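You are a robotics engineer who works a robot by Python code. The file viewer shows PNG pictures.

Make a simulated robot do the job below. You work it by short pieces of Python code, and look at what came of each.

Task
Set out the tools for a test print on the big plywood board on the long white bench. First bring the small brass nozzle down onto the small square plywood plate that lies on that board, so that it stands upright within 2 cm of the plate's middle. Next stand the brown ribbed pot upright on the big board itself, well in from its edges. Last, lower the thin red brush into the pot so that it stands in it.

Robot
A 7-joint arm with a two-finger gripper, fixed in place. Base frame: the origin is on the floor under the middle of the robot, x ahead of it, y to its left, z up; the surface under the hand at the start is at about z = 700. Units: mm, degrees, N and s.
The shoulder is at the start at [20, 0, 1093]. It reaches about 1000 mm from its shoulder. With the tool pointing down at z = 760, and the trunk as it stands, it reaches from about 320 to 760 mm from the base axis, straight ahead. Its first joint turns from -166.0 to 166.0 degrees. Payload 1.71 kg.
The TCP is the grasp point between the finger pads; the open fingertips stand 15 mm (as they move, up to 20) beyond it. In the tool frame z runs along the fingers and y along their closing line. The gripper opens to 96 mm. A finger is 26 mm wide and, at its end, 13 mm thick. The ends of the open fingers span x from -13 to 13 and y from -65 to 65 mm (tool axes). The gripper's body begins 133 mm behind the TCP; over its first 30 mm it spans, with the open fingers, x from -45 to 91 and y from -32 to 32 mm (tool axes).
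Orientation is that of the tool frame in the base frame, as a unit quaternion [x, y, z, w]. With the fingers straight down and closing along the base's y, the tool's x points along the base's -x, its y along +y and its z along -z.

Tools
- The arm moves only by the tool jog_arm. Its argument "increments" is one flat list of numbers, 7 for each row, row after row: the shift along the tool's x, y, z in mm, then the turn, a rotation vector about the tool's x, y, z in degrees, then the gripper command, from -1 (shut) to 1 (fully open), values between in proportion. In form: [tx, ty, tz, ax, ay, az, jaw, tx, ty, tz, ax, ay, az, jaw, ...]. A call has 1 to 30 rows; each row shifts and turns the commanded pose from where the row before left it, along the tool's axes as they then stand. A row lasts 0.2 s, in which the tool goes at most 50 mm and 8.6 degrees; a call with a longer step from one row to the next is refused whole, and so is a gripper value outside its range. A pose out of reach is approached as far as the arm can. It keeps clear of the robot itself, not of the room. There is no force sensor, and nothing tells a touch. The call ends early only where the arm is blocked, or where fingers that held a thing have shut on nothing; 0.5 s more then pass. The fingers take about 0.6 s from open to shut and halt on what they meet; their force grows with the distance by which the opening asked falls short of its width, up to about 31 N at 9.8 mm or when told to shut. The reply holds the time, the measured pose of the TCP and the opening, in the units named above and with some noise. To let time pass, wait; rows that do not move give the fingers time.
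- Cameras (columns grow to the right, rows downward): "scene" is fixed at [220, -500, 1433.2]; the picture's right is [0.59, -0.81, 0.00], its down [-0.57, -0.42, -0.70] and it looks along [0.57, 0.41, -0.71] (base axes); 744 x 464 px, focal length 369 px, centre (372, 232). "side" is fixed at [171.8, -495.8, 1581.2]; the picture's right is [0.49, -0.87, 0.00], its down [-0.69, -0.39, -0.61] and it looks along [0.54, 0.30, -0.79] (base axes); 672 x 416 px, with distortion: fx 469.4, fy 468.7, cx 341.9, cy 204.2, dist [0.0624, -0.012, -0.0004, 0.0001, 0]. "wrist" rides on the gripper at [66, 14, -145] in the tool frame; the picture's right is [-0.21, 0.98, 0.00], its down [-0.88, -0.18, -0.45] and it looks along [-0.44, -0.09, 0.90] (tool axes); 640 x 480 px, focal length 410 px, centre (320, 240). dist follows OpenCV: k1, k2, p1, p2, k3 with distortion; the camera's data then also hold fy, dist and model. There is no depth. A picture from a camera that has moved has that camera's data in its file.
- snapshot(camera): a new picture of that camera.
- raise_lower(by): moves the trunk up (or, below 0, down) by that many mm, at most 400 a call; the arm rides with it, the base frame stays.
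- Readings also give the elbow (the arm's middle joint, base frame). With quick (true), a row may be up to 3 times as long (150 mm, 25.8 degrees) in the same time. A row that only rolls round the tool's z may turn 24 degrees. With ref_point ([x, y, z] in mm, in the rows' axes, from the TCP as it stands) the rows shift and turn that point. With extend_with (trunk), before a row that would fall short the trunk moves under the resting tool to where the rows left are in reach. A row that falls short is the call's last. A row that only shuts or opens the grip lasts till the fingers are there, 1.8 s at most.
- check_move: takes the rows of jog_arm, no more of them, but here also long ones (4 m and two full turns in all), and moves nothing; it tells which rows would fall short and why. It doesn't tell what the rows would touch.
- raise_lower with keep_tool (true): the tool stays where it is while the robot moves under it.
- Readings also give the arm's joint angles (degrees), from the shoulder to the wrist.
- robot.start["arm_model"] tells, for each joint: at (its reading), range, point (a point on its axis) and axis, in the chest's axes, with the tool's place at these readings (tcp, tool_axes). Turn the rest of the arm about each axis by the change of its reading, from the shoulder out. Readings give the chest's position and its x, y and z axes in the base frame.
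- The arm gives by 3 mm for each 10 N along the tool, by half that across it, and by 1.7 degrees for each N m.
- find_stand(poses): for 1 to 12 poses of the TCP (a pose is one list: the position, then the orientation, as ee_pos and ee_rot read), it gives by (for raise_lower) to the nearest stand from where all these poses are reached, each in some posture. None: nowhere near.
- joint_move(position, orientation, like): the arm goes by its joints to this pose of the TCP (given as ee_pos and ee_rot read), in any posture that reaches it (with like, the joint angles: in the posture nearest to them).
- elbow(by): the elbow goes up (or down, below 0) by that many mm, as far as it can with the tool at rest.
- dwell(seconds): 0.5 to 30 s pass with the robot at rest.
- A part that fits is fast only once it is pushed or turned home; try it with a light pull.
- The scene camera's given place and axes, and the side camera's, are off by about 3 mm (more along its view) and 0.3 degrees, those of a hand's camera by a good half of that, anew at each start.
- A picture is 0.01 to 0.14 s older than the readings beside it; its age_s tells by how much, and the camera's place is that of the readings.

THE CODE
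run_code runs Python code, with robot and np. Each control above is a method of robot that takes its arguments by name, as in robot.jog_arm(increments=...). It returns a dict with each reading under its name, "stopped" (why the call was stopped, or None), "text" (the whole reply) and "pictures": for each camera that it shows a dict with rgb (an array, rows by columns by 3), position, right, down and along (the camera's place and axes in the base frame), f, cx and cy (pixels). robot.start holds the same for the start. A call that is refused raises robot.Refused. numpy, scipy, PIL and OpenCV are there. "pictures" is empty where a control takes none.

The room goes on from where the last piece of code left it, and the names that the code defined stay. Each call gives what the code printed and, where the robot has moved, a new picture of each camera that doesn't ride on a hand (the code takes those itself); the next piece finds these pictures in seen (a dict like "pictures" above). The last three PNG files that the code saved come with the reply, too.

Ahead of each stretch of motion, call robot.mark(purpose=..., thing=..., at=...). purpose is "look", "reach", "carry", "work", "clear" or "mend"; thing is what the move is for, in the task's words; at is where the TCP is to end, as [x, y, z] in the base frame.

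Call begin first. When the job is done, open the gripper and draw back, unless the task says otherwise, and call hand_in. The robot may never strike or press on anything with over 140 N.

Request:
begin()

```text
The code runs in /workdir/runs/start0.
time: 0.0
ee_pos: [588.2, 7.8, 1072.6]
ee_rot: [-0.001, 1.0, -0.001, -0.001]
gripper_width: 96.2
joint angles: [-0.6, 27.5, 0.3, 85.0, -0.2, 66.7, 1.0]
elbow: [240.2, 1.4, 1431.8]
trunk travel left (down, up): [-171.0, 214.0]
chest position: [18.4, -1.2, 1092.5]
chest axes: [[0.9999, -0.0002, -0.0167], [0.0002, 1.0, 0.0], [0.0167, 0.0, 0.9999]]
at 0 s; pictures: scene, side
```

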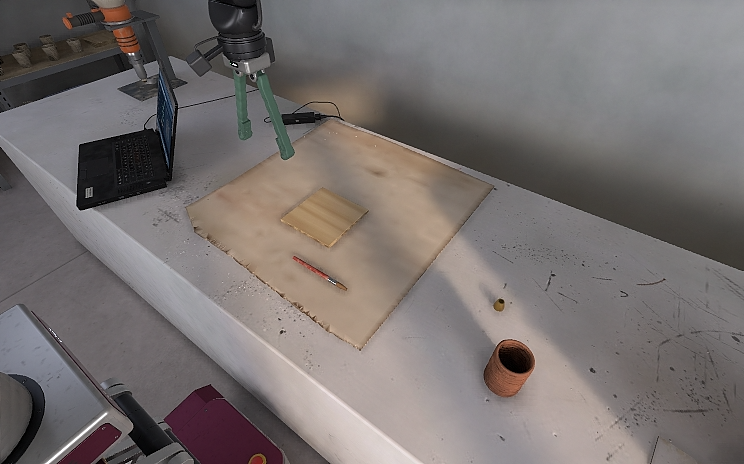

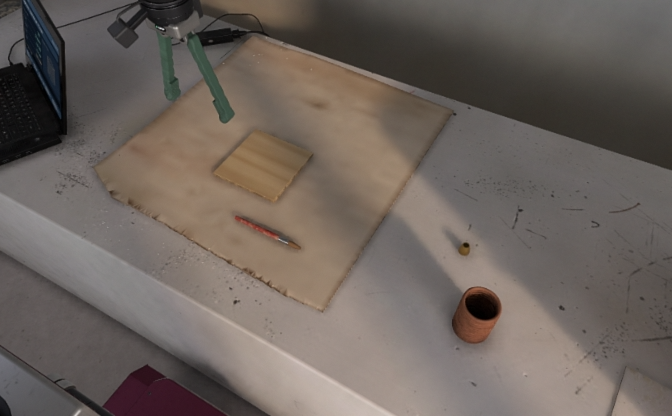

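```python
import numpy as np, cv2
from PIL import Image
S=robot.start
print(S.keys())
for k,v in S.items():
    if k!='pictures': print(k,v)
for k,p in S['pictures'].items():
    print(k,{a:b for a,b in p.items() if a!='rgb'})
w=robot.snapshot(camera='wrist')
print(w.keys())
p=w['pictures']['wrist']; print({a:b for a,b in p.items() if a!='rgb'})
Image.fromarray(p['rgb']).save('w0.png')
def crop(p,box,sc,name):
    im=Image.fromarray(p['rgb']).crop(box); im=im.resize((im.width*sc,im.height*sc),Image.BICUBIC); im.save(name)
crop(S['pictures']['scene'],(460,280,560,410),7,'a.png')
crop(S['pictures']['side'],(430,225,530,355),7,'b.png')
```

```text
dict_keys(['stopped', 'text', 'time', 'ee_pos', 'ee_rot', 'gripper_width', 'joint angles', 'elbow', 'trunk travel left (down, up)', 'chest position', 'chest axes', 'pictures', 'arm_model'])
stopped None
text time: 0.0
ee_pos: [588.2, 7.8, 1072.6]
ee_rot: [-0.001, 1.0, -0.001, -0.001]
gripper_width: 96.2
joint angles: [-0.6, 27.5, 0.3, 85.0, -0.2, 66.7, 1.0]
elbow: [240.2, 1.4, 1431.8]
trunk travel left (down, up): [-171.0, 214.0]
chest position: [18.4, -1.2, 1092.5]
chest axes: [[0.9999, -0.0002, -0.0167], [0.0002, 1.0, 0.0], [0.0167, 0.0, 0.9999]]
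time 0.0
ee_pos [588.2, 7.8, 1072.6]
ee_rot [-0.001, 1.0, -0.001, -0.001]
gripper_width 96.2
joint angles [-0.6, 27.5, 0.3, 85.0, -0.2, 66.7, 1.0]
elbow [240.2, 1.4, 1431.8]
trunk travel left (down, up) [-171.0, 214.0]
chest position [18.4, -1.2, 1092.5]
chest axes [[0.9999, -0.0002, -0.0167], [0.0002, 1.0, 0.0], [0.0167, 0.0, 0.9999]]
arm_model {'at': [-0.61, 27.49, 0.31, 84.98, -0.17, 66.65, 0.96], 'range': [[-164.0, 164.0], [-84.0, 118.0], [-147.0, 147.0], [2.0, 147.0], [-164.0, 164.0], [-115.0, 115.0], [-172.0, 172.0]], 'point': [[4.6, 0.0, -168.9], [1.8, 0.0, 0.5], [55.7, 0.6, 108.5], [216.1, 2.5, 343.4], [330.7, 4.3, 339.6], [544.1, 7.8, 255.5], [546.4, 7.8, 185.5]], 'axis': [[0.0167, 0.0, -0.9999], [-0.0106, 0.9999, -0.0002], [0.4468, 0.0049, 0.8946], [-0.0155, 0.9999, 0.0023], [0.9302, 0.0153, -0.3667], [-0.0166, 0.9999, -0.0005], [0.032, 0.0, -0.9995]], 'slides': [False, False, False, False, False, False, False], 'tcp': [552.4, 7.8, -1.4], 'tool_axes': [[-0.9995, 0.0001, -0.032], [0.0001, 1.0, 0.0], [0.032, 0.0, -0.9995]]}
scene {'position': array([ 220. , -500. , 1433.2]), 'right': array([ 0.5879, -0.8089,  0.    ]), 'down': array([-0.5738, -0.417 , -0.7048]), 'along': array([ 0.5702,  0.4144, -0.7094]), 'f': 368.6, 'cx': 372.0, 'cy': 232.0, 'age_s': 0.125}
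wrist {'position': array([ 524.2,   21.9, 1216.8]), 'right': array([2.057e-01, 9.786e-01, 2.000e-04]), 'down': array([ 0.8772, -0.1844,  0.4432]), 'along': array([ 0.4338, -0.091 , -0.8964]), 'f': 410.4, 'cx': 320.0, 'cy': 240.0, 'age_s': 0.125}
side {'position': array([ 171.8, -495.8, 1581.2]), 'right': array([ 0.4902, -0.8716,  0.    ]), 'down': array([-0.6874, -0.3867, -0.6148]), 'along': array([ 0.5358,  0.3014, -0.7887]), 'f': 469.4, 'cx': 341.9, 'cy': 204.2, 'fy': 468.7, 'dist': array([ 0.0624, -0.012 , -0.0004,  0.0001,  0.    ]), 'model': 'radial', 'age_s': 0.134}
dict_keys(['stopped', 'text', 'taken', 'pictures'])
{'position': array([ 524.2,   21.9, 1216.8]), 'right': array([2.057e-01, 9.786e-01, 2.000e-04]), 'down': array([ 0.8772, -0.1844,  0.4432]), 'along': array([ 0.4338, -0.091 , -0.8964]), 'f': 410.4, 'cx': 320.0, 'cy': 240.0, 'age_s': 0.125}
at 0 s; pictures: w0.png, a.png, b.png
```

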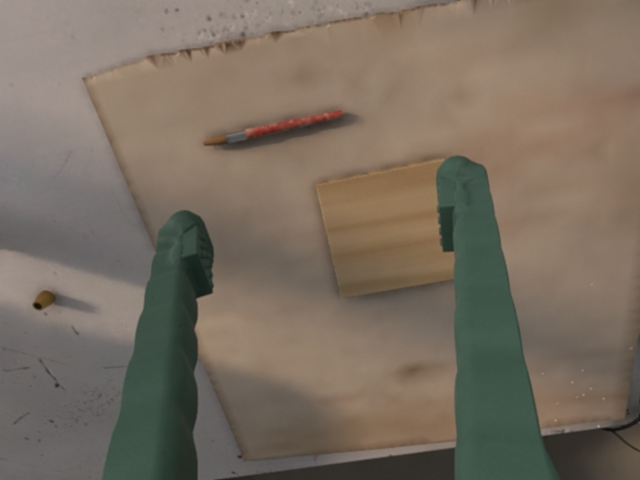

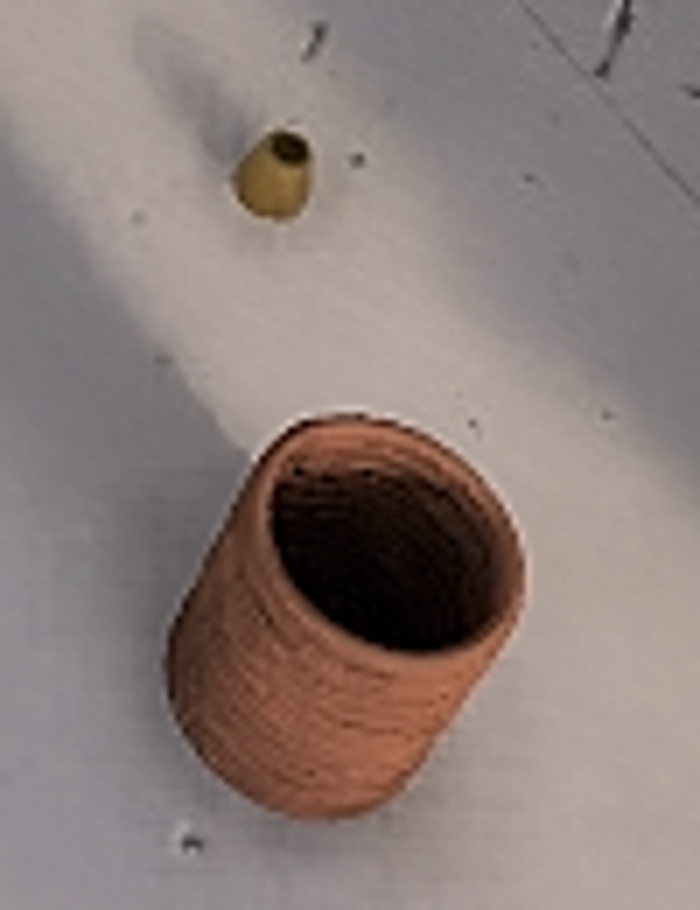

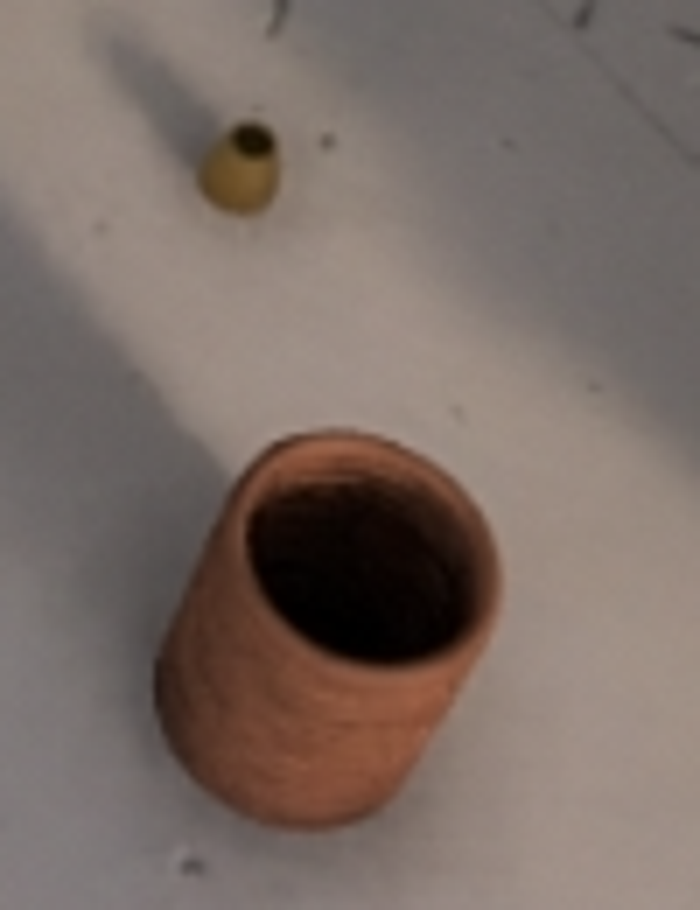

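```python
from scipy.spatial.transform import Rotation as Rot
from scipy.optimize import least_squares
P0=dict(S['pictures'])
def Kd(p):
    K=np.array([[p['f'],0,p['cx']],[0,p.get('fy',p['f']),p['cy']],[0,0,1.]])
    return K,np.array(p.get('dist',np.zeros(5)),float)
def Rm(p): return np.array([p['right'],p['down'],p['along']],float)
def ray(p,uv):
    K,d=Kd(p); n=cv2.undistortPoints(np.array([[uv]],float),K,d)[0,0]
    v=Rm(p).T@np.array([n[0],n[1],1]); return np.array(p['position'],float),v/np.linalg.norm(v)
def proj(p,X):
    X=np.atleast_2d(np.array(X,float)); K,d=Kd(p); c=(X-p['position'])@Rm(p).T
    return cv2.projectPoints(c,np.zeros(3),np.zeros(3),K,d)[0][:,0]
def onz(p,uv,z):
    o,v=ray(p,uv); return o+v*(z-o[2])/v[2]
def tri(obs):
    A=np.zeros((3,3));b=np.zeros(3)
    for p,uv in obs:
        o,v=ray(p,uv);M=np.eye(3)-np.outer(v,v);A+=M;b+=M@o
    X=np.linalg.solve(A,b)
    return X,[np.round(proj(p,X)[0]-uv,1) for p,uv in obs]
from PIL import ImageDraw
def zoom(p,box,sc,name,pts=None,gain=1.0,grid=10):
    a=np.clip(p['rgb'].astype(float)*gain,0,255).astype(np.uint8)
    im=Image.fromarray(a).crop(box); im=im.resize((im.width*sc,im.height*sc),Image.BICUBIC)
    d=ImageDraw.Draw(im)
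    for x in range(-(-box[0]//grid)*grid,box[2],grid):
        X=(x-box[0]+.5)*sc; d.line([X,0,X,8],fill=(0,255,255)); d.text((X+2,8),str(x),fill=(0,255,255))
    for y in range(-(-box[1]//grid)*grid,box[3],grid):
        Y=(y-box[1]+.5)*sc; d.line([0,Y,8,Y],fill=(0,255,255)); d.text((10,Y-4),str(y),fill=(0,255,255))
    if pts is not None:
        for u,v in pts:
            X=(u-box[0]+.5)*sc;Y=(v-box[1]+.5)*sc; d.ellipse([X-1.5,Y-1.5,X+1.5,Y+1.5],fill=(0,255,0))
    im.save(name)
zoom(P0['scene'],(270,175,380,300),8,'a.png')
zoom(P0['side'],(205,120,325,260),7,'b.png',gain=1.3)
zoom(P0['wrist'],(190,90,470,310),4,'c.png',gain=1.3,grid=20)
```

```text
at 0 s; pictures: a.png, b.png, c.png
```

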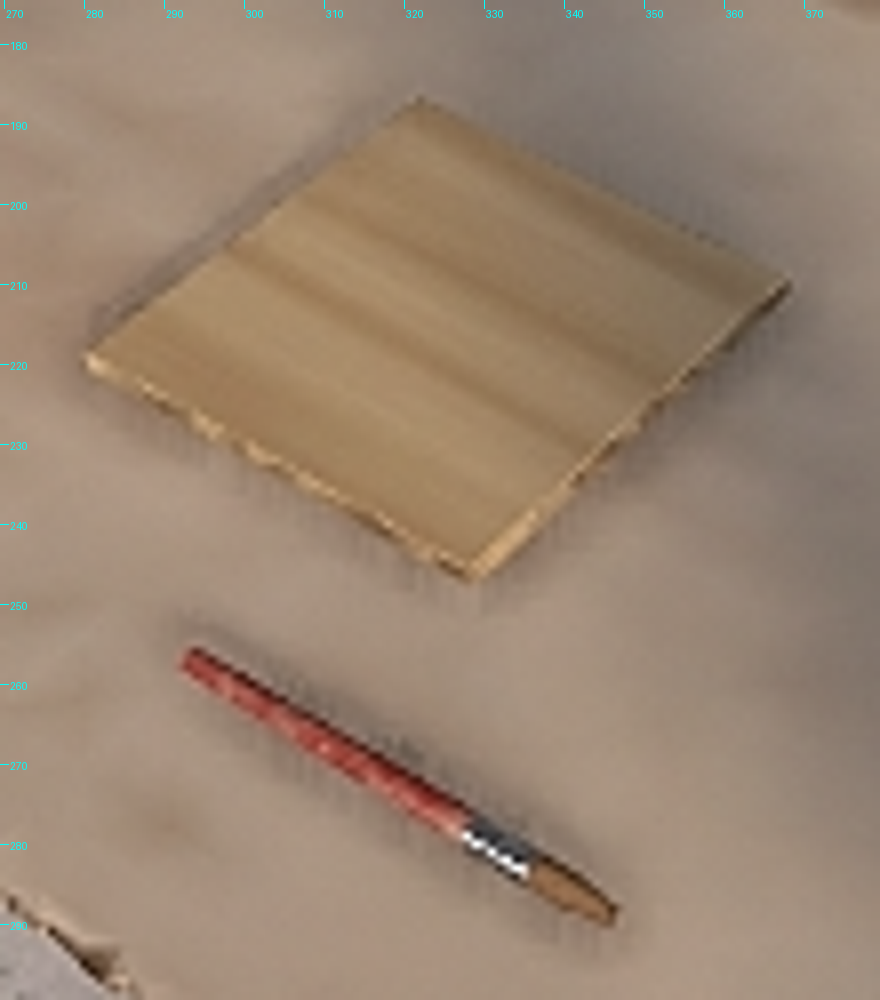

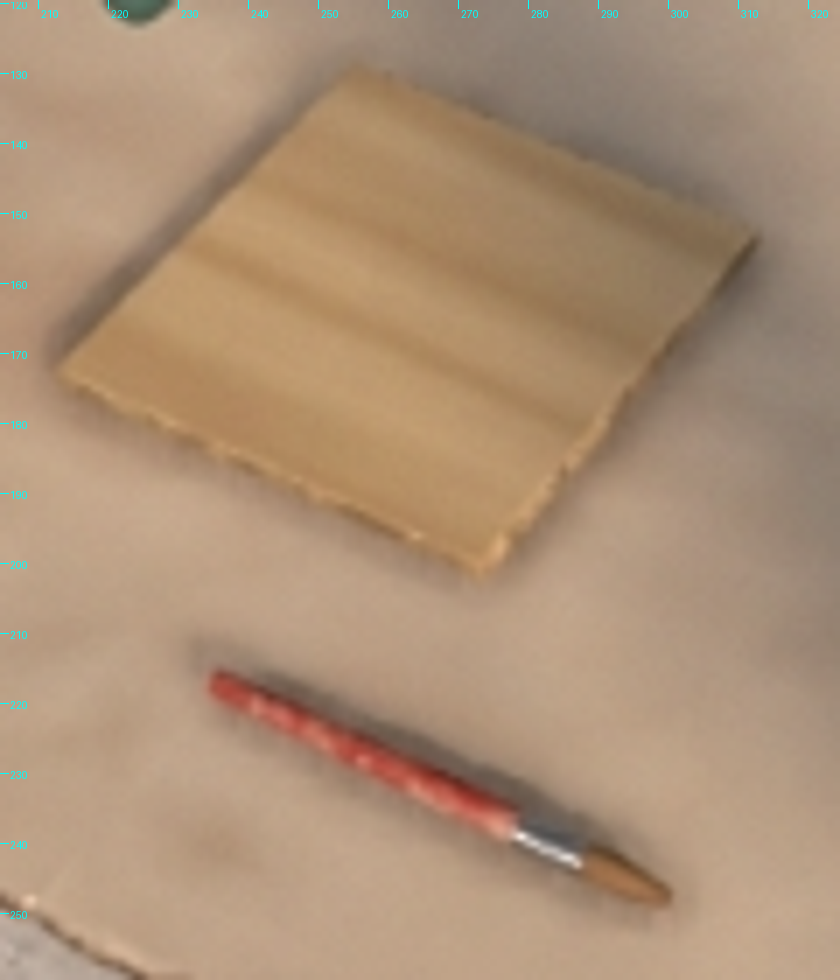

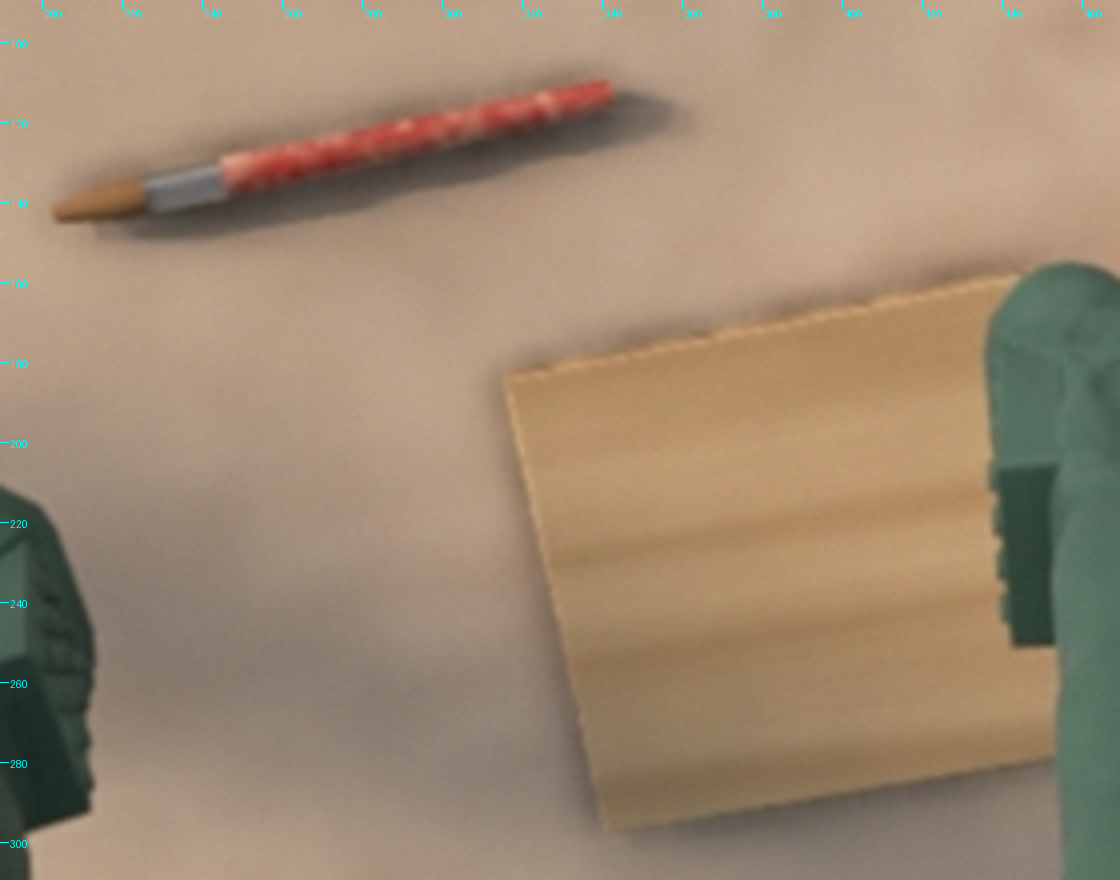

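```python
np.set_printoptions(precision=1,suppress=True)
sc,sd,wr=P0['scene'],P0['side'],P0['wrist']
feat={
'plate_nr':[(sc,(328.3,244.5)),(sd,(273.5,199.5)),(wr,(316.3,183.8))],
'plate_fr':[(sc,(368,209.3)),(sd,(312.7,152.5)),(wr,(340.5,297))],
'plate_nl':[(sc,(280.3,218.7)),(sd,(212.5,172.3))],
'plate_fl':[(sc,(322,186.3)),(sd,(255,128.5))],
'br_end':[(sc,(292.7,256.6)),(sd,(234.7,216.7)),(wr,(342.5,112))],
'br_fer':[(sc,(327.8,277.7)),(sd,(278,237.4)),(wr,(245.3,134))],
'br_fer2':[(sc,(336,282.7)),(sd,(288,241.8)),(wr,(226,138))],
'br_tip':[(sc,(346.7,289)),(sd,(300,247.6)),(wr,(203,142.5))],
'board_nr':[(sc,(360,350)),(sd,(323,311)),(wr,(84,78))],
'board_fr':[(sc,(494,186)),(sd,(453,112)),(wr,(244,459))],
}
for k,o in feat.items(): print(k,*tri(o))
zoom(wr,(20,275,80,325),14,'a.png',gain=1.3)
zoom(sc,(485,290,515,320),24,'b.png',gain=1.2,grid=5)
zoom(sd,(450,233,480,263),24,'c.png',gain=1.4,grid=5)
```

```text
plate_nr [688.6 -18.  719. ] [array([0.4, 0.2]), array([-1.3,  0.5]), array([-0.5,  1.8])]
plate_fr [864.  -18.9 718.5] [array([ 0.4, -0.1]), array([-0.8,  0.7]), array([0. , 1.2])]
plate_nl [685.2 156.7 721.1] [array([ 0.6, -0.4]), array([-0.6,  0.6])]
plate_fl [860.6 155.3 725. ] [array([ 0.3, -0.2]), array([-0.4,  0.2])]
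br_end [607.1  31.8 714.7] [array([ 0.8, -0.4]), array([-0.7,  0.4]), array([ 0. , -0.3])]
br_fer [607.5 -87.4 716.6] [array([ 0.8, -0.4]), array([-0.6,  0.3]), array([ 0.1, -0.7])]
br_fer2 [ 608.3 -112.4  715.3] [array([ 0.7, -0.4]), array([-0.8,  0.6]), array([-0.1,  0.1])]
br_tip [ 609.4 -142.9  712.7] [array([ 0.2, -0.3]), array([-0.7,  0.8]), array([-0.2,  1.2])]
board_nr [ 510.3 -259.1  699.7] [array([ 0.7, -0.7]), array([-1.1,  1.2]), array([-0.2,  1. ])]
board_fr [1202.3 -268.3  702.1] [array([0.4, 0.5]), array([-0.8,  0.4]), array([0.1, 1.5])]
at 0 s; pictures: a.png, b.png, c.png
```

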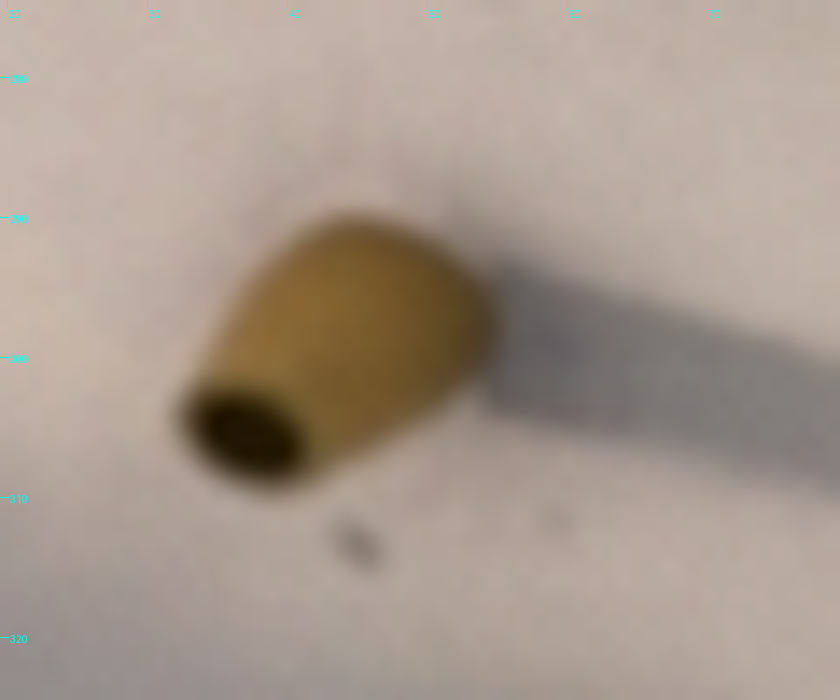

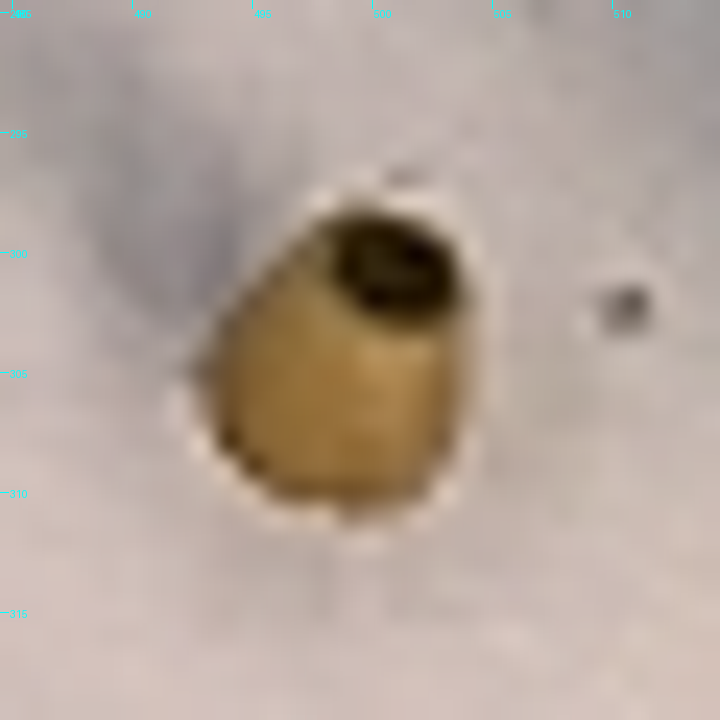

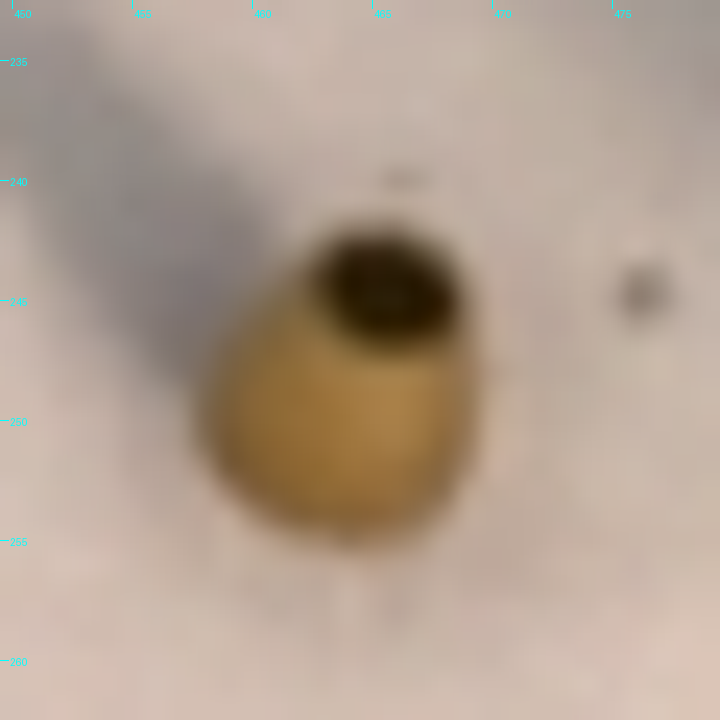

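```python
print(tri([(sc,(500.9,300.7)),(sd,(465.6,244.6)),(wr,(36.5,305.3))]))
print('speck',tri([(sc,(510.5,302.3)),(sd,(476.3,244.7))]),tri([(sc,(501.3,297)),(sd,(466.2,240)),(wr,(44.5,313.2))]))
print('base',tri([(sc,(498.3,306.3)),(sd,(463.4,250.3)),(wr,(46.5,296.5))]))
def circ(c,r,n=36):
    t=np.linspace(0,2*np.pi,n,endpoint=False); return np.array(c)+np.c_[r*np.cos(t),r*np.sin(t),0*t]
zoom(sc,(475,330,545,405),12,'b.png',gain=1.2,grid=5)
zoom(sd,(443,278,513,353),12,'c.png',gain=1.4,grid=5)
```

```text
(array([ 784.4, -454.9,  724.3]), [array([ 0.2, -0.1]), array([-0.9,  1.2]), array([-0.1,  1.9])])
speck (array([ 857.5, -472.3,  644.5]), [array([0.5, 0.1]), array([-0.6, -0.1])]) (array([ 799.1, -451.8,  721.3]), [array([ 0.6, -0.6]), array([-0.8,  1. ]), array([0.1, 0.5])])
base (array([ 785. , -454.6,  700.7]), [array([ 0.2, -0.1]), array([-0.9,  1.2]), array([-0.1,  1.7])])
at 0 s; pictures: b.png, c.png
```

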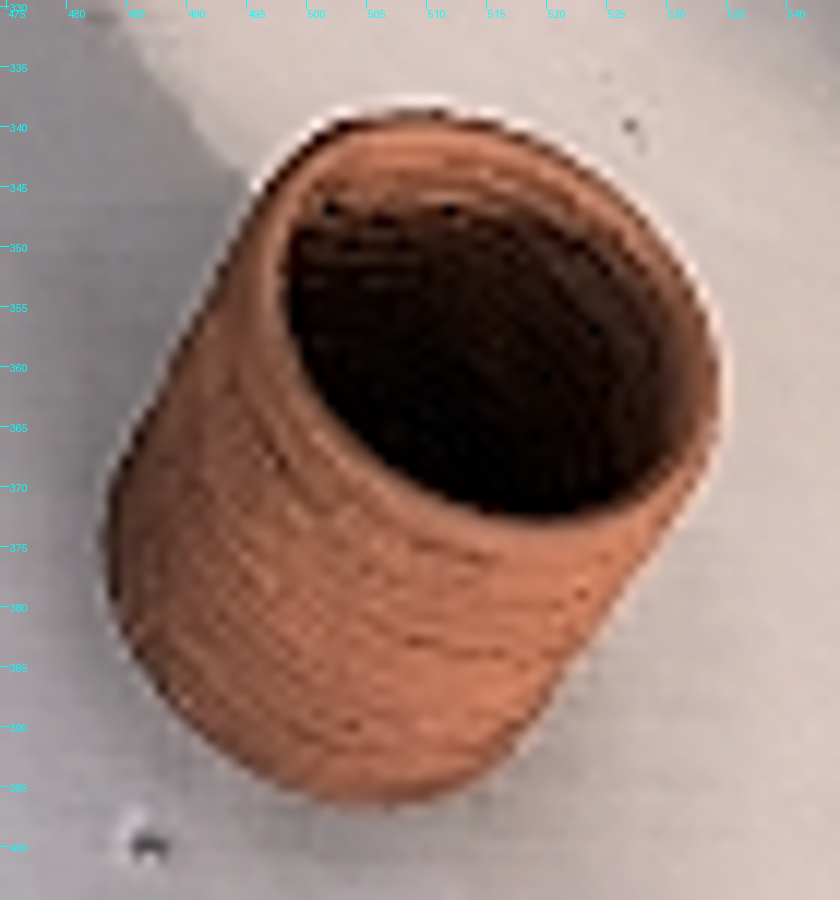

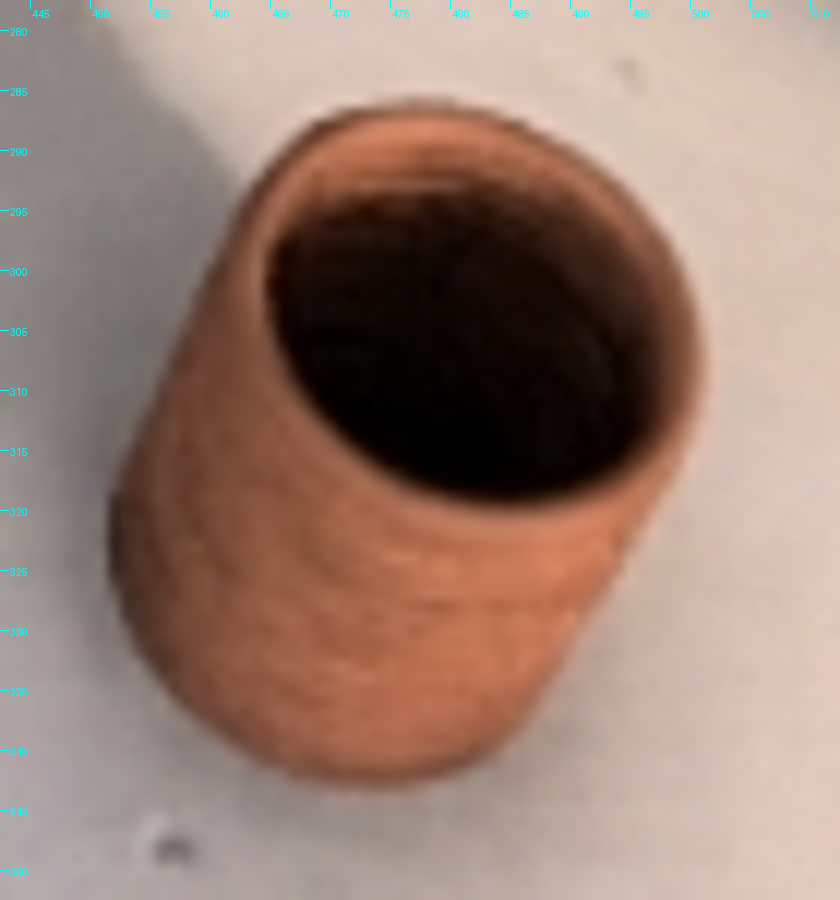

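```python
def px(box,s,pts): return np.array([[box[0]+x/s-.5,box[1]+y/s-.5] for x,y in pts])
top_sc=px((475,330),12,[(270,180),(330,122),(420,108),(520,128),(610,185),(685,265),(722,360),(715,440)])
bot_sc=px((475,330),12,[(103,540),(115,625),(180,712),(270,780),(370,806),(450,795),(505,760)])
top_sd=px((443,278),12,[(250,190),(320,120),(420,98),(520,115),(610,170),(680,255),(706,350),(695,430)])
bot_sd=px((443,278),12,[(106,540),(120,630),(180,710),(270,770),(370,792),(460,777),(515,735)])
for zb in (693,697,700):
    def res(q):
        x,y,zt,rt,rb=q; r=[]
        for p,t,b in ((sc,top_sc,bot_sc),(sd,top_sd,bot_sd)):
            r+=[np.linalg.norm(onz(p,u,zt)[:2]-[x,y])-rt for u in t]
            r+=[np.linalg.norm(onz(p,u,zb+3)[:2]-[x,y])-rb for u in b]
        return r
    f=least_squares(res,[600,-520,790,37,40]); print(zb,f.x,np.std(f.fun))
q=f.x
pts=np.vstack([circ([q[0],q[1],q[2]],q[3]),circ([q[0],q[1],703],q[4])])
zoom(sc,(475,330,545,405),12,'b.png',gain=1.2,grid=5,pts=proj(sc,pts))
pts=np.vstack([circ([784.5,-455,724],7.5,16),circ([784.5,-455,700],13,20)])
zoom(wr,(20,275,80,325),14,'a.png',gain=1.3,pts=proj(wr,pts))
for n,uv in (('board nl',(187,207)),('board nl2',(195,231)),('fl',(331,118))): print(n,onz(sc,uv,703))
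```

```text
693 [ 631.7 -526.8  790.    35.9   37.3] 1.2365344541227028
697 [ 629.6 -526.6  793.5   35.7   37.1] 1.2917871131469336
700 [ 628.  -526.5  796.1   35.6   37. ] 1.3336752327379562
board nl [566.6 436.7 703. ]
board nl2 [518.7 329.8 703. ]
fl [1233.8  441.1  703. ]
at 0 s; pictures: b.png, a.png
```

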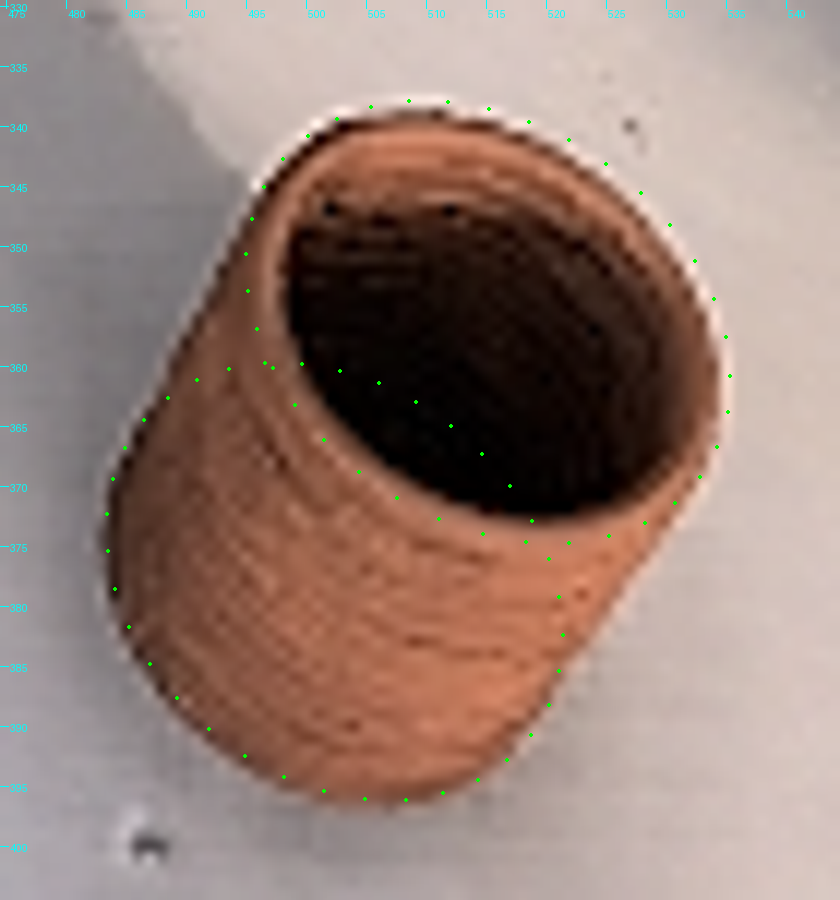

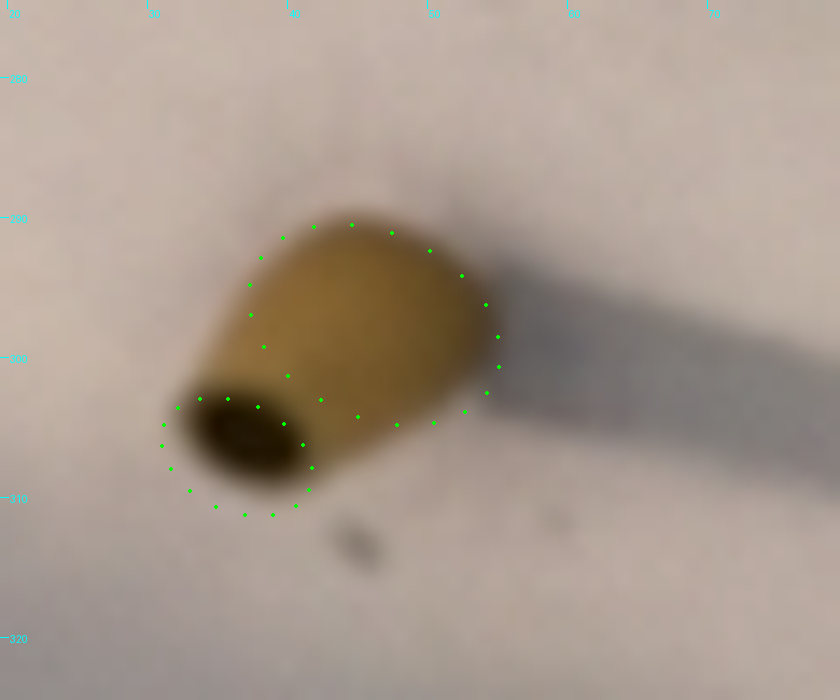

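```python
def ori(yaw,tilt,roll=0):
    # fingers point down, leaned by tilt toward the heading yaw; closing line level
    R0=np.array([[-1,0,0],[0,1,0],[0,0,-1.]])
    return Rot.from_euler('z',yaw,degrees=True)*Rot.from_euler('y',-tilt,degrees=True)*Rot.from_matrix(R0)*Rot.from_euler('z',roll,degrees=True)
for t in (30,34,36,38,40,45):
    r=robot.find_stand(poses=[[785,-455,718]+list(ori(-30,t).as_quat())]); print(t,r['text'])
for t in (15,20,25,30,35):
    r=robot.find_stand(poses=[[629,-527,765]+list(ori(-40,t).as_quat())]); print('pot',t,r['text'])
R0=Rot.from_quat(S['ee_rot']); T0=np.array(S['ee_pos'])
fp=np.array([[x,y,z] for x in(-13,13) for y in(-48,48) for z in (15,0,-15)],float)
zoom(sc,(220,50,310,170),8,'a.png',pts=proj(sc,T0+R0.apply(fp)),gain=1.3)
zoom(sd,(100,0,250,130),7,'b.png',pts=proj(sd,T0+R0.apply(fp)),gain=1.5)
zoom(wr,(130,130,520,320),3,'c.png',pts=proj(wr,T0+R0.apply(fp)),gain=1.5,grid=20)
```

```text
30 by: None
34 by: None
36 by: None
38 by: None
40 by: None
45 by: None
pot 15 by: None
pot 20 by: None
pot 25 by: -100.0
pot 30 by: -100.0
pot 35 by: -100.0
at 0 s; pictures: scene, side, a.png, b.png, c.png
```

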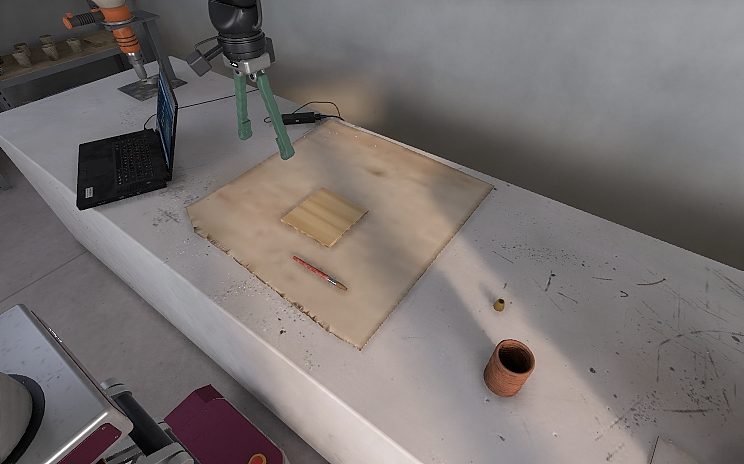

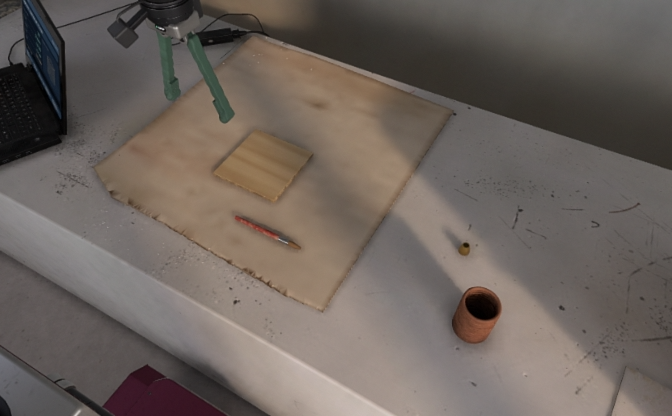

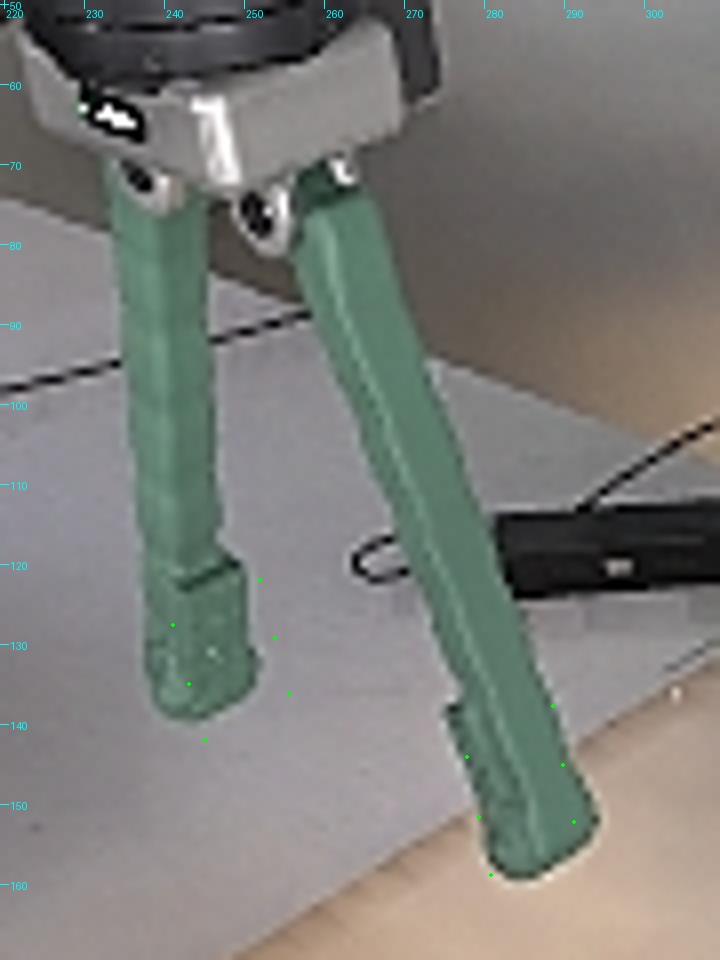

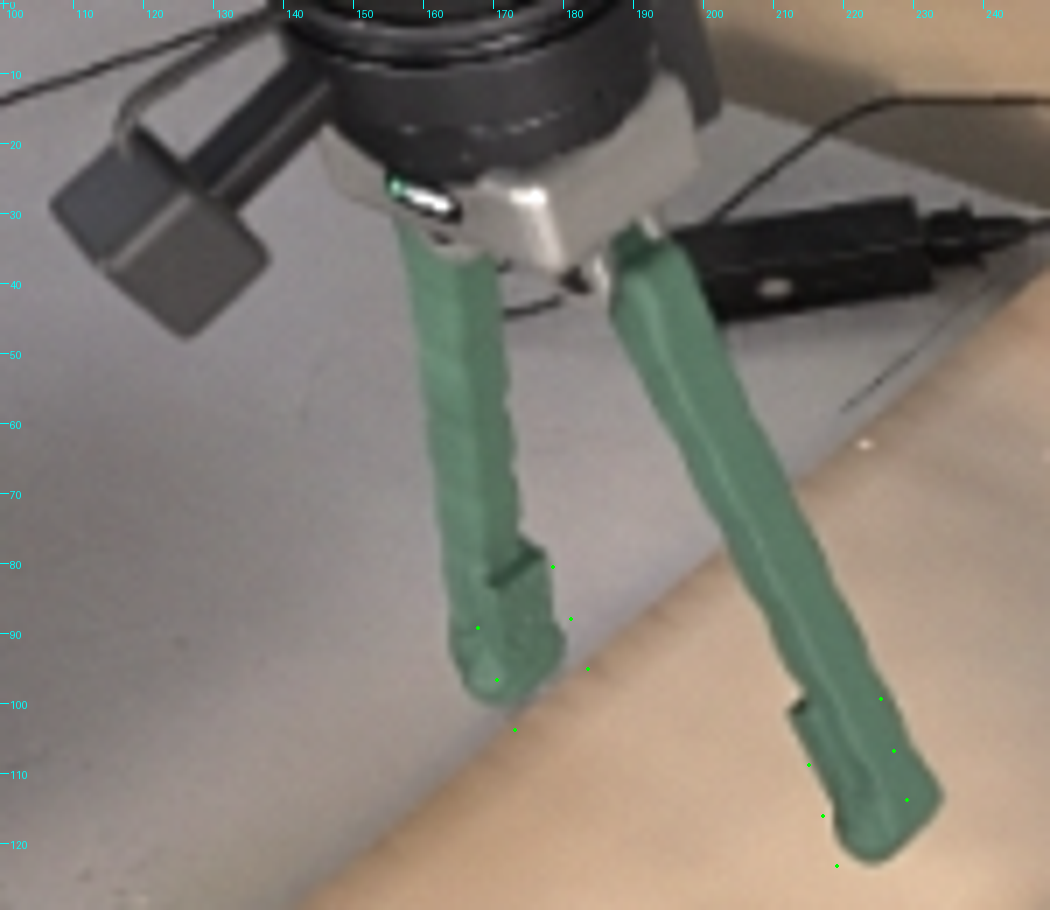

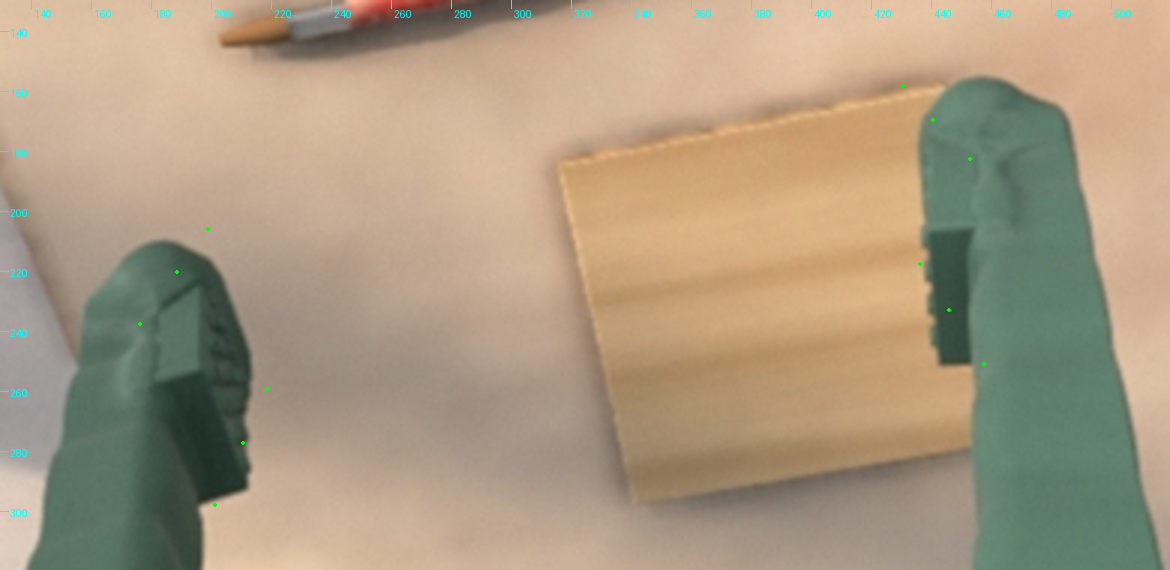

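```python
for t in (45,48,50,52,55,60,70):
    r=robot.find_stand(poses=[[785,-455,718]+list(ori(-30,t).as_quat())]); print(t,r['text'])
AM=S['arm_model']; Q0=np.array(AM['at']); RNG=np.array(AM['range']); PT=np.array(AM['point']); AX=np.array(AM['axis']); AX/=np.linalg.norm(AX,axis=1)[:,None]
CH=np.array(S['chest position']); CA=np.array(S['chest axes']).T
def fk(q,dz=0,full=False):
    R=np.eye(3);t=np.zeros(3);js=[]
    for i in range(7):
        js.append(CA@(R@PT[i]+t)+CH+[0,0,dz])
        Ri=Rot.from_rotvec(AX[i]*np.radians(q[i]-Q0[i])).as_matrix()
        t=t+R@(PT[i]-Ri@PT[i]);R=R@Ri
    p=CA@(R@np.array(AM['tcp'])+t)+CH+[0,0,dz]; Rr=Rot.from_matrix(CA@R@np.array(AM['tool_axes']).T)
    return (p,Rr,np.array(js)) if full else (p,Rr)
print(fk(Q0,full=True)[2],fk(Q0)[0])
def ik(p,R,dz,q0=Q0):
    def res(q):
        a,b=fk(q,dz); return np.r_[a-p,(b*R.inv()).as_rotvec()*400,(q-q0)*0.003]
    f=least_squares(res,np.clip(q0,RNG[:,0]+.1,RNG[:,1]-.1),bounds=(RNG[:,0],RNG[:,1])); return f.x,np.linalg.norm(f.fun[:6])
for dz in (-100,-150,-170):
    for t in (35,40,45,50,55):
        q,e=ik(np.array([785,-455,718]),ori(-30,t),dz); print(dz,t,q,round(e,1))
def rowto(pa,Ra,pb,Rb,j):
    return list(Ra.inv().apply(np.array(pb,float)-pa))+list(np.degrees((Ra.inv()*Rb).as_rotvec()))+[j]
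for t in (40,45):
    print(robot.check_move(increments=rowto(T0,R0,[785,-455,718],ori(-30,t),1))['text'])
```

```text
45 by: None
48 by: -100.0
50 by: -100.0
52 by: -100.0
55 by: -100.0
60 by: -100.0
70 by: -100.0
[[  20.2   -1.2  923.5]
 [  20.2   -1.2 1093. ]
 [  75.9   -0.6 1200.1]
 [ 240.2    1.3 1432.3]
 [ 354.7    3.  1426.5]
 [ 566.7    6.5 1338.9]
 [ 567.8    6.5 1268.9]] [ 570.7    6.5 1081.9]
-100 35 [30.8 89.5 -0.4 12.   1.2 43.5 -1.2] 0.5
-100 40 [30.5 79.9 -1.  35.7  2.9 24.4 -2.6] 0.0
-100 45 [31.  77.   0.3 45.   1.9 13.  -2.7] 0.0
-100 50 [31.4 75.7  1.4 51.3 -0.6  3.1 -1.1] 0.0
-100 55 [31.3 75.3  1.  55.8 -3.  -6.1  1.5] 0.0
-150 35 [30.6 81.7 -1.3 20.5  2.2 42.7 -1.5] 0.0
-150 40 [30.4 74.7 -1.3 38.3  3.3 26.9 -2.7] 0.0
-150 45 [30.8 71.9 -0.1 47.5  2.5 15.6 -2.9] 0.0
-150 50 [31.4 70.4  1.2 54.   0.2  5.6 -1.7] 0.0
-150 55 [31.5 69.8  1.3 58.8 -2.4 -3.6  0.8] 0.0
-170 35 [30.6 80.1 -1.3 20.8  2.2 44.1 -1.5] 0.0
-170 40 [30.4 73.  -1.5 38.7  3.4 28.3 -2.7] 0.0
-170 45 [30.7 70.  -0.3 48.   2.7 17.  -3. ] 0.0
-170 50 [31.3 68.4  1.1 54.6  0.6  6.9 -2. ] 0.0
-170 55 [31.5 67.8  1.4 59.6 -2.1 -2.4  0.4] 0.0
every row is in reach
every row is in reach
at 0 s; pictures: scene, side
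```

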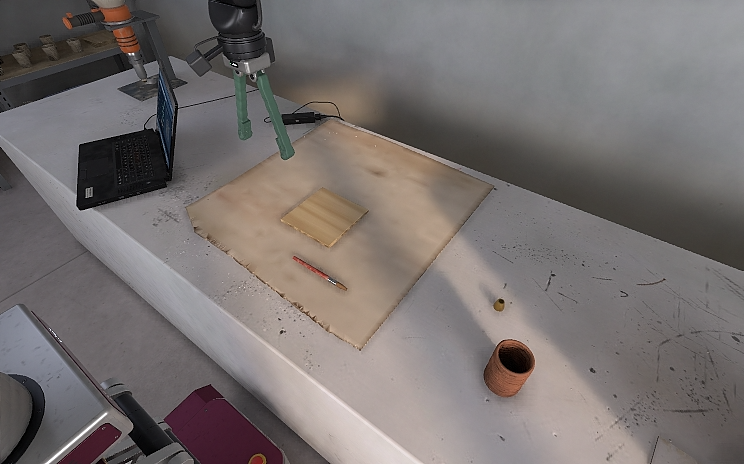

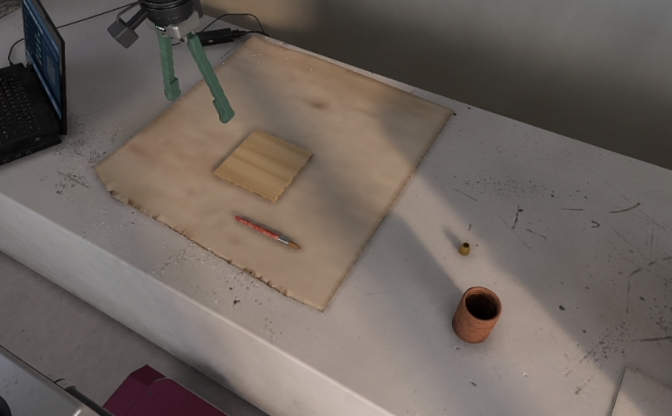

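```python
for t in (30,33,36,38):
    print(t,robot.check_move(increments=rowto(T0,R0,[785,-455,718],ori(-30,t),1))['text'])
for dz in (0,-100):
    print('dz',dz)
    q=Q0
    for n,p,R in [('noz',[783,-454,720],ori(-30,42)),('plate',[773,69,740],ori(5,42)),('pot',[629,-527,765],ori(-40,35)),('potset',[760,-140,775],ori(-10,35)),
      ('brush',[608,-75,730],ori(90,45,90+90)),('brush2',[608,-75,730],ori(90,45))]:
        q,e=ik(np.array(p,float),R,dz,q); print(n,q,round(e,1))
```

```text
30 would fall short: row 1 (row 1: the arm is stretched; short by 52.0 mm and 3.0 degrees; no clear posture reaches the last pose from here; with extend_with the robot looks for a place from which the rows are in reach)
33 would fall short: row 1 (row 1: the arm is stretched; short by 33.0 mm and 2.0 degrees; no clear posture reaches the last pose from here; with extend_with the robot looks for a place from which the rows are in reach)
36 would fall short: row 1 (row 1: the arm is stretched; short by 18.0 mm and 1.0 degrees; the last pose is in reach with the trunk moved by -100.0 mm; with extend_with the robot looks for a place from which the rows are in reach)
38 would fall short: row 1 (row 1: the arm is stretched; short by 8.0 mm and 1.0 degrees; the last pose is in reach with the trunk moved by -50.0 mm; with extend_with the robot looks for a place from which the rows are in reach)
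dz 0
noz [30.8 92.  -0.2 26.8  2.1 19.1 -2.5] 0.0
plate [ -4.3  68.    1.8  83.2   5.3 -13.3  -6.3] 0.0
pot [40.4 70.8 -1.2 64.7  8.2  9.6 -8.1] 0.0
potset [11.1 63.6  0.6 80.9  7.5  0.6 -8.5] 0.0
brush [28.8 76.7 10.5 65.1 33.6 64.  43.4] 0.0
brush2 [  46.8   87.3   50.5   65.1  -14.6   59.9 -109.3] 0.0
dz -100
noz [30.7 77.6 -0.5 41.5  2.7 18.9 -2.8] 0.0
plate [-5.1 56.4  0.5 88.1  4.8 -6.5 -4.7] 0.0
pot [39.5 60.7 -2.9 68.1  9.3 16.4 -8.2] 0.0
potset [10.2 53.1 -0.9 83.4  6.9  8.5 -7. ] 0.0
brush [28.  65.   8.4 71.7 35.9 68.4 45.8] 0.0
brush2 [  49.2   77.2   53.3   71.7  -11.8   62.5 -104.5] 0.0
at 0 s; pictures: scene, side
```

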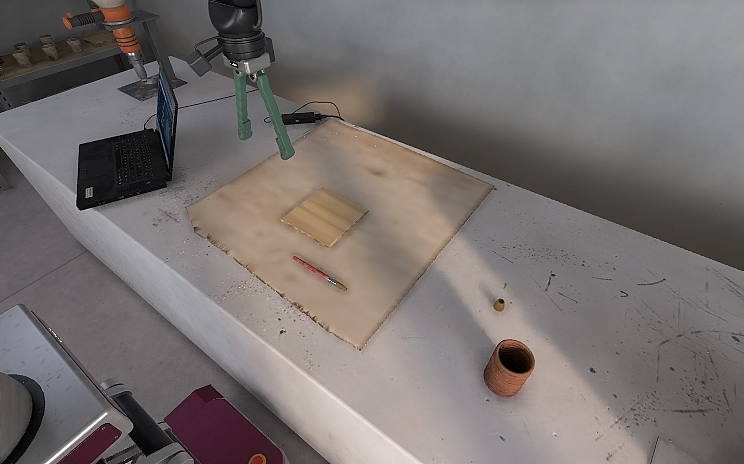

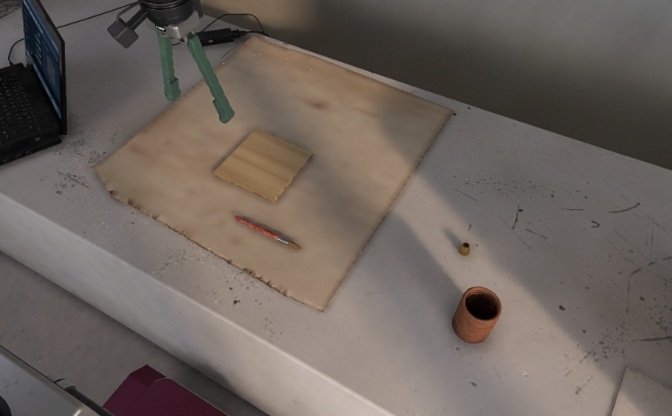

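```python
from scipy.spatial.transform import Slerp, RotationSpline
from scipy.interpolate import PchipInterpolator, CubicSpline
cur=dict(S); JAW=1.0
def jaw(w): return float(np.clip(w/48.-1,-1,1))
def pose(): return np.array(cur['ee_pos'],float),Rot.from_quat(cur['ee_rot'])
def plan(wps,v=40,w=7,start=None,j0=None,nmin=2):
    # wps: (pos,Rot,jaw); one flowing path, eased at both ends
    p0,r0=start or pose(); j0=JAW if j0 is None else j0
    P=np.array([p0]+[np.array(a[0],float) for a in wps]); Rs=Rot.concatenate([r0]+[a[1] for a in wps]); J=[j0]+[a[2] for a in wps]
    d=[max(np.linalg.norm(P[i+1]-P[i])/v,np.degrees((Rs[i].inv()*Rs[i+1]).magnitude())/w,1e-3) for i in range(len(wps))]
    s=np.r_[0,np.cumsum(d)]
    fp=PchipInterpolator(s,P); fr=Slerp(s,Rs)
    u=np.linspace(0,s[-1],600); pp=fp(u); rr=fr(u)
    c=np.r_[0,np.cumsum(np.maximum(np.linalg.norm(np.diff(pp,axis=0),axis=1)/v,np.degrees((rr[:-1].inv()*rr[1:]).magnitude())/w)+1e-9)]
    n=nmin
    while True:
        k=np.arange(n); prof=np.minimum(1,np.minimum((k+1)/3,(n-k)/3.5))
        if prof.sum()>=c[-1]: break
        n+=1
    us=np.clip(np.interp(np.cumsum(prof)/prof.sum()*c[-1],c,u),0,s[-1])
    rows=[];pa,ra=p0,r0;ps=[]
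    for x in us:
        pb,rb=fp(x),fr(x); rows.append(rowto(pa,ra,pb,rb,float(np.interp(x,s,J)))); pa,ra=pb,rb; ps.append((pb,rb))
    return rows,ps
def show(r):
    print({k:r.get(k) for k in ('stopped','time','ee_pos','ee_rot','gripper_width','joint angles','chest position')})
def run(rows):
    global cur,JAW
    r=robot.jog_arm(increments=[float(x) for row in rows for x in row]); cur=r; JAW=rows[-1][6]; show(r); return r
def go(wps,**k):
    rows,ps=plan(wps,**k); assert len(rows)<=30,len(rows)
    c=robot.check_move(increments=[float(x) for row in rows for x in row])['text']; print(len(rows),'rows:',c)
    assert 'every row' in c
    r=run(rows); p,R=pose(); print('err',p-wps[-1][0],np.degrees((R*wps[-1][1].inv()).as_rotvec())); return r
def snap(c='wrist'): return robot.snapshot(camera=c)['pictures'][c]
NOZ=np.array([785,-455,712.])
Rn=ori(-30,40); zt=Rn.apply([0,0,1])
pre=np.array([785,-455,722.])-zt*70+[0,0,10]
robot.mark(purpose='reach',thing='small brass nozzle',at=[float(x) for x in pre])
cur=robot.raise_lower(by=-120); show(cur)
W1=snap(); Image.fromarray(W1['rgb']).save('a.png')
go([([690,-270,900],ori(-21,28),jaw(70)),(pre,Rn,jaw(60))])
W2=snap(); Image.fromarray(W2['rgb']).save('b.png')
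```

```text
{'stopped': None, 'time': 2.0, 'ee_pos': [587.4, 7.3, 951.2], 'ee_rot': [-0.001, 1.0, -0.001, -0.001], 'gripper_width': 96.2, 'joint angles': [-0.7, 27.7, 0.2, 84.6, -0.1, 66.9, 1.0], 'chest position': [15.9, 0.0, 972.3]}
16 rows: every row is in reach
{'stopped': None, 'time': 6.3, 'ee_pos': [747.0, -431.9, 785.6], 'ee_rot': [0.244, 0.908, -0.086, 0.33], 'gripper_width': 60.1, 'joint angles': [31.2, 58.7, -1.2, 65.0, 9.4, 15.8, -9.3], 'chest position': [15.9, 0.0, 972.3]}
err [ 1.   0.6 -0. ] [ 0.3 -0.   0. ]
at 6 s; pictures: scene, side, a.png, b.png
```

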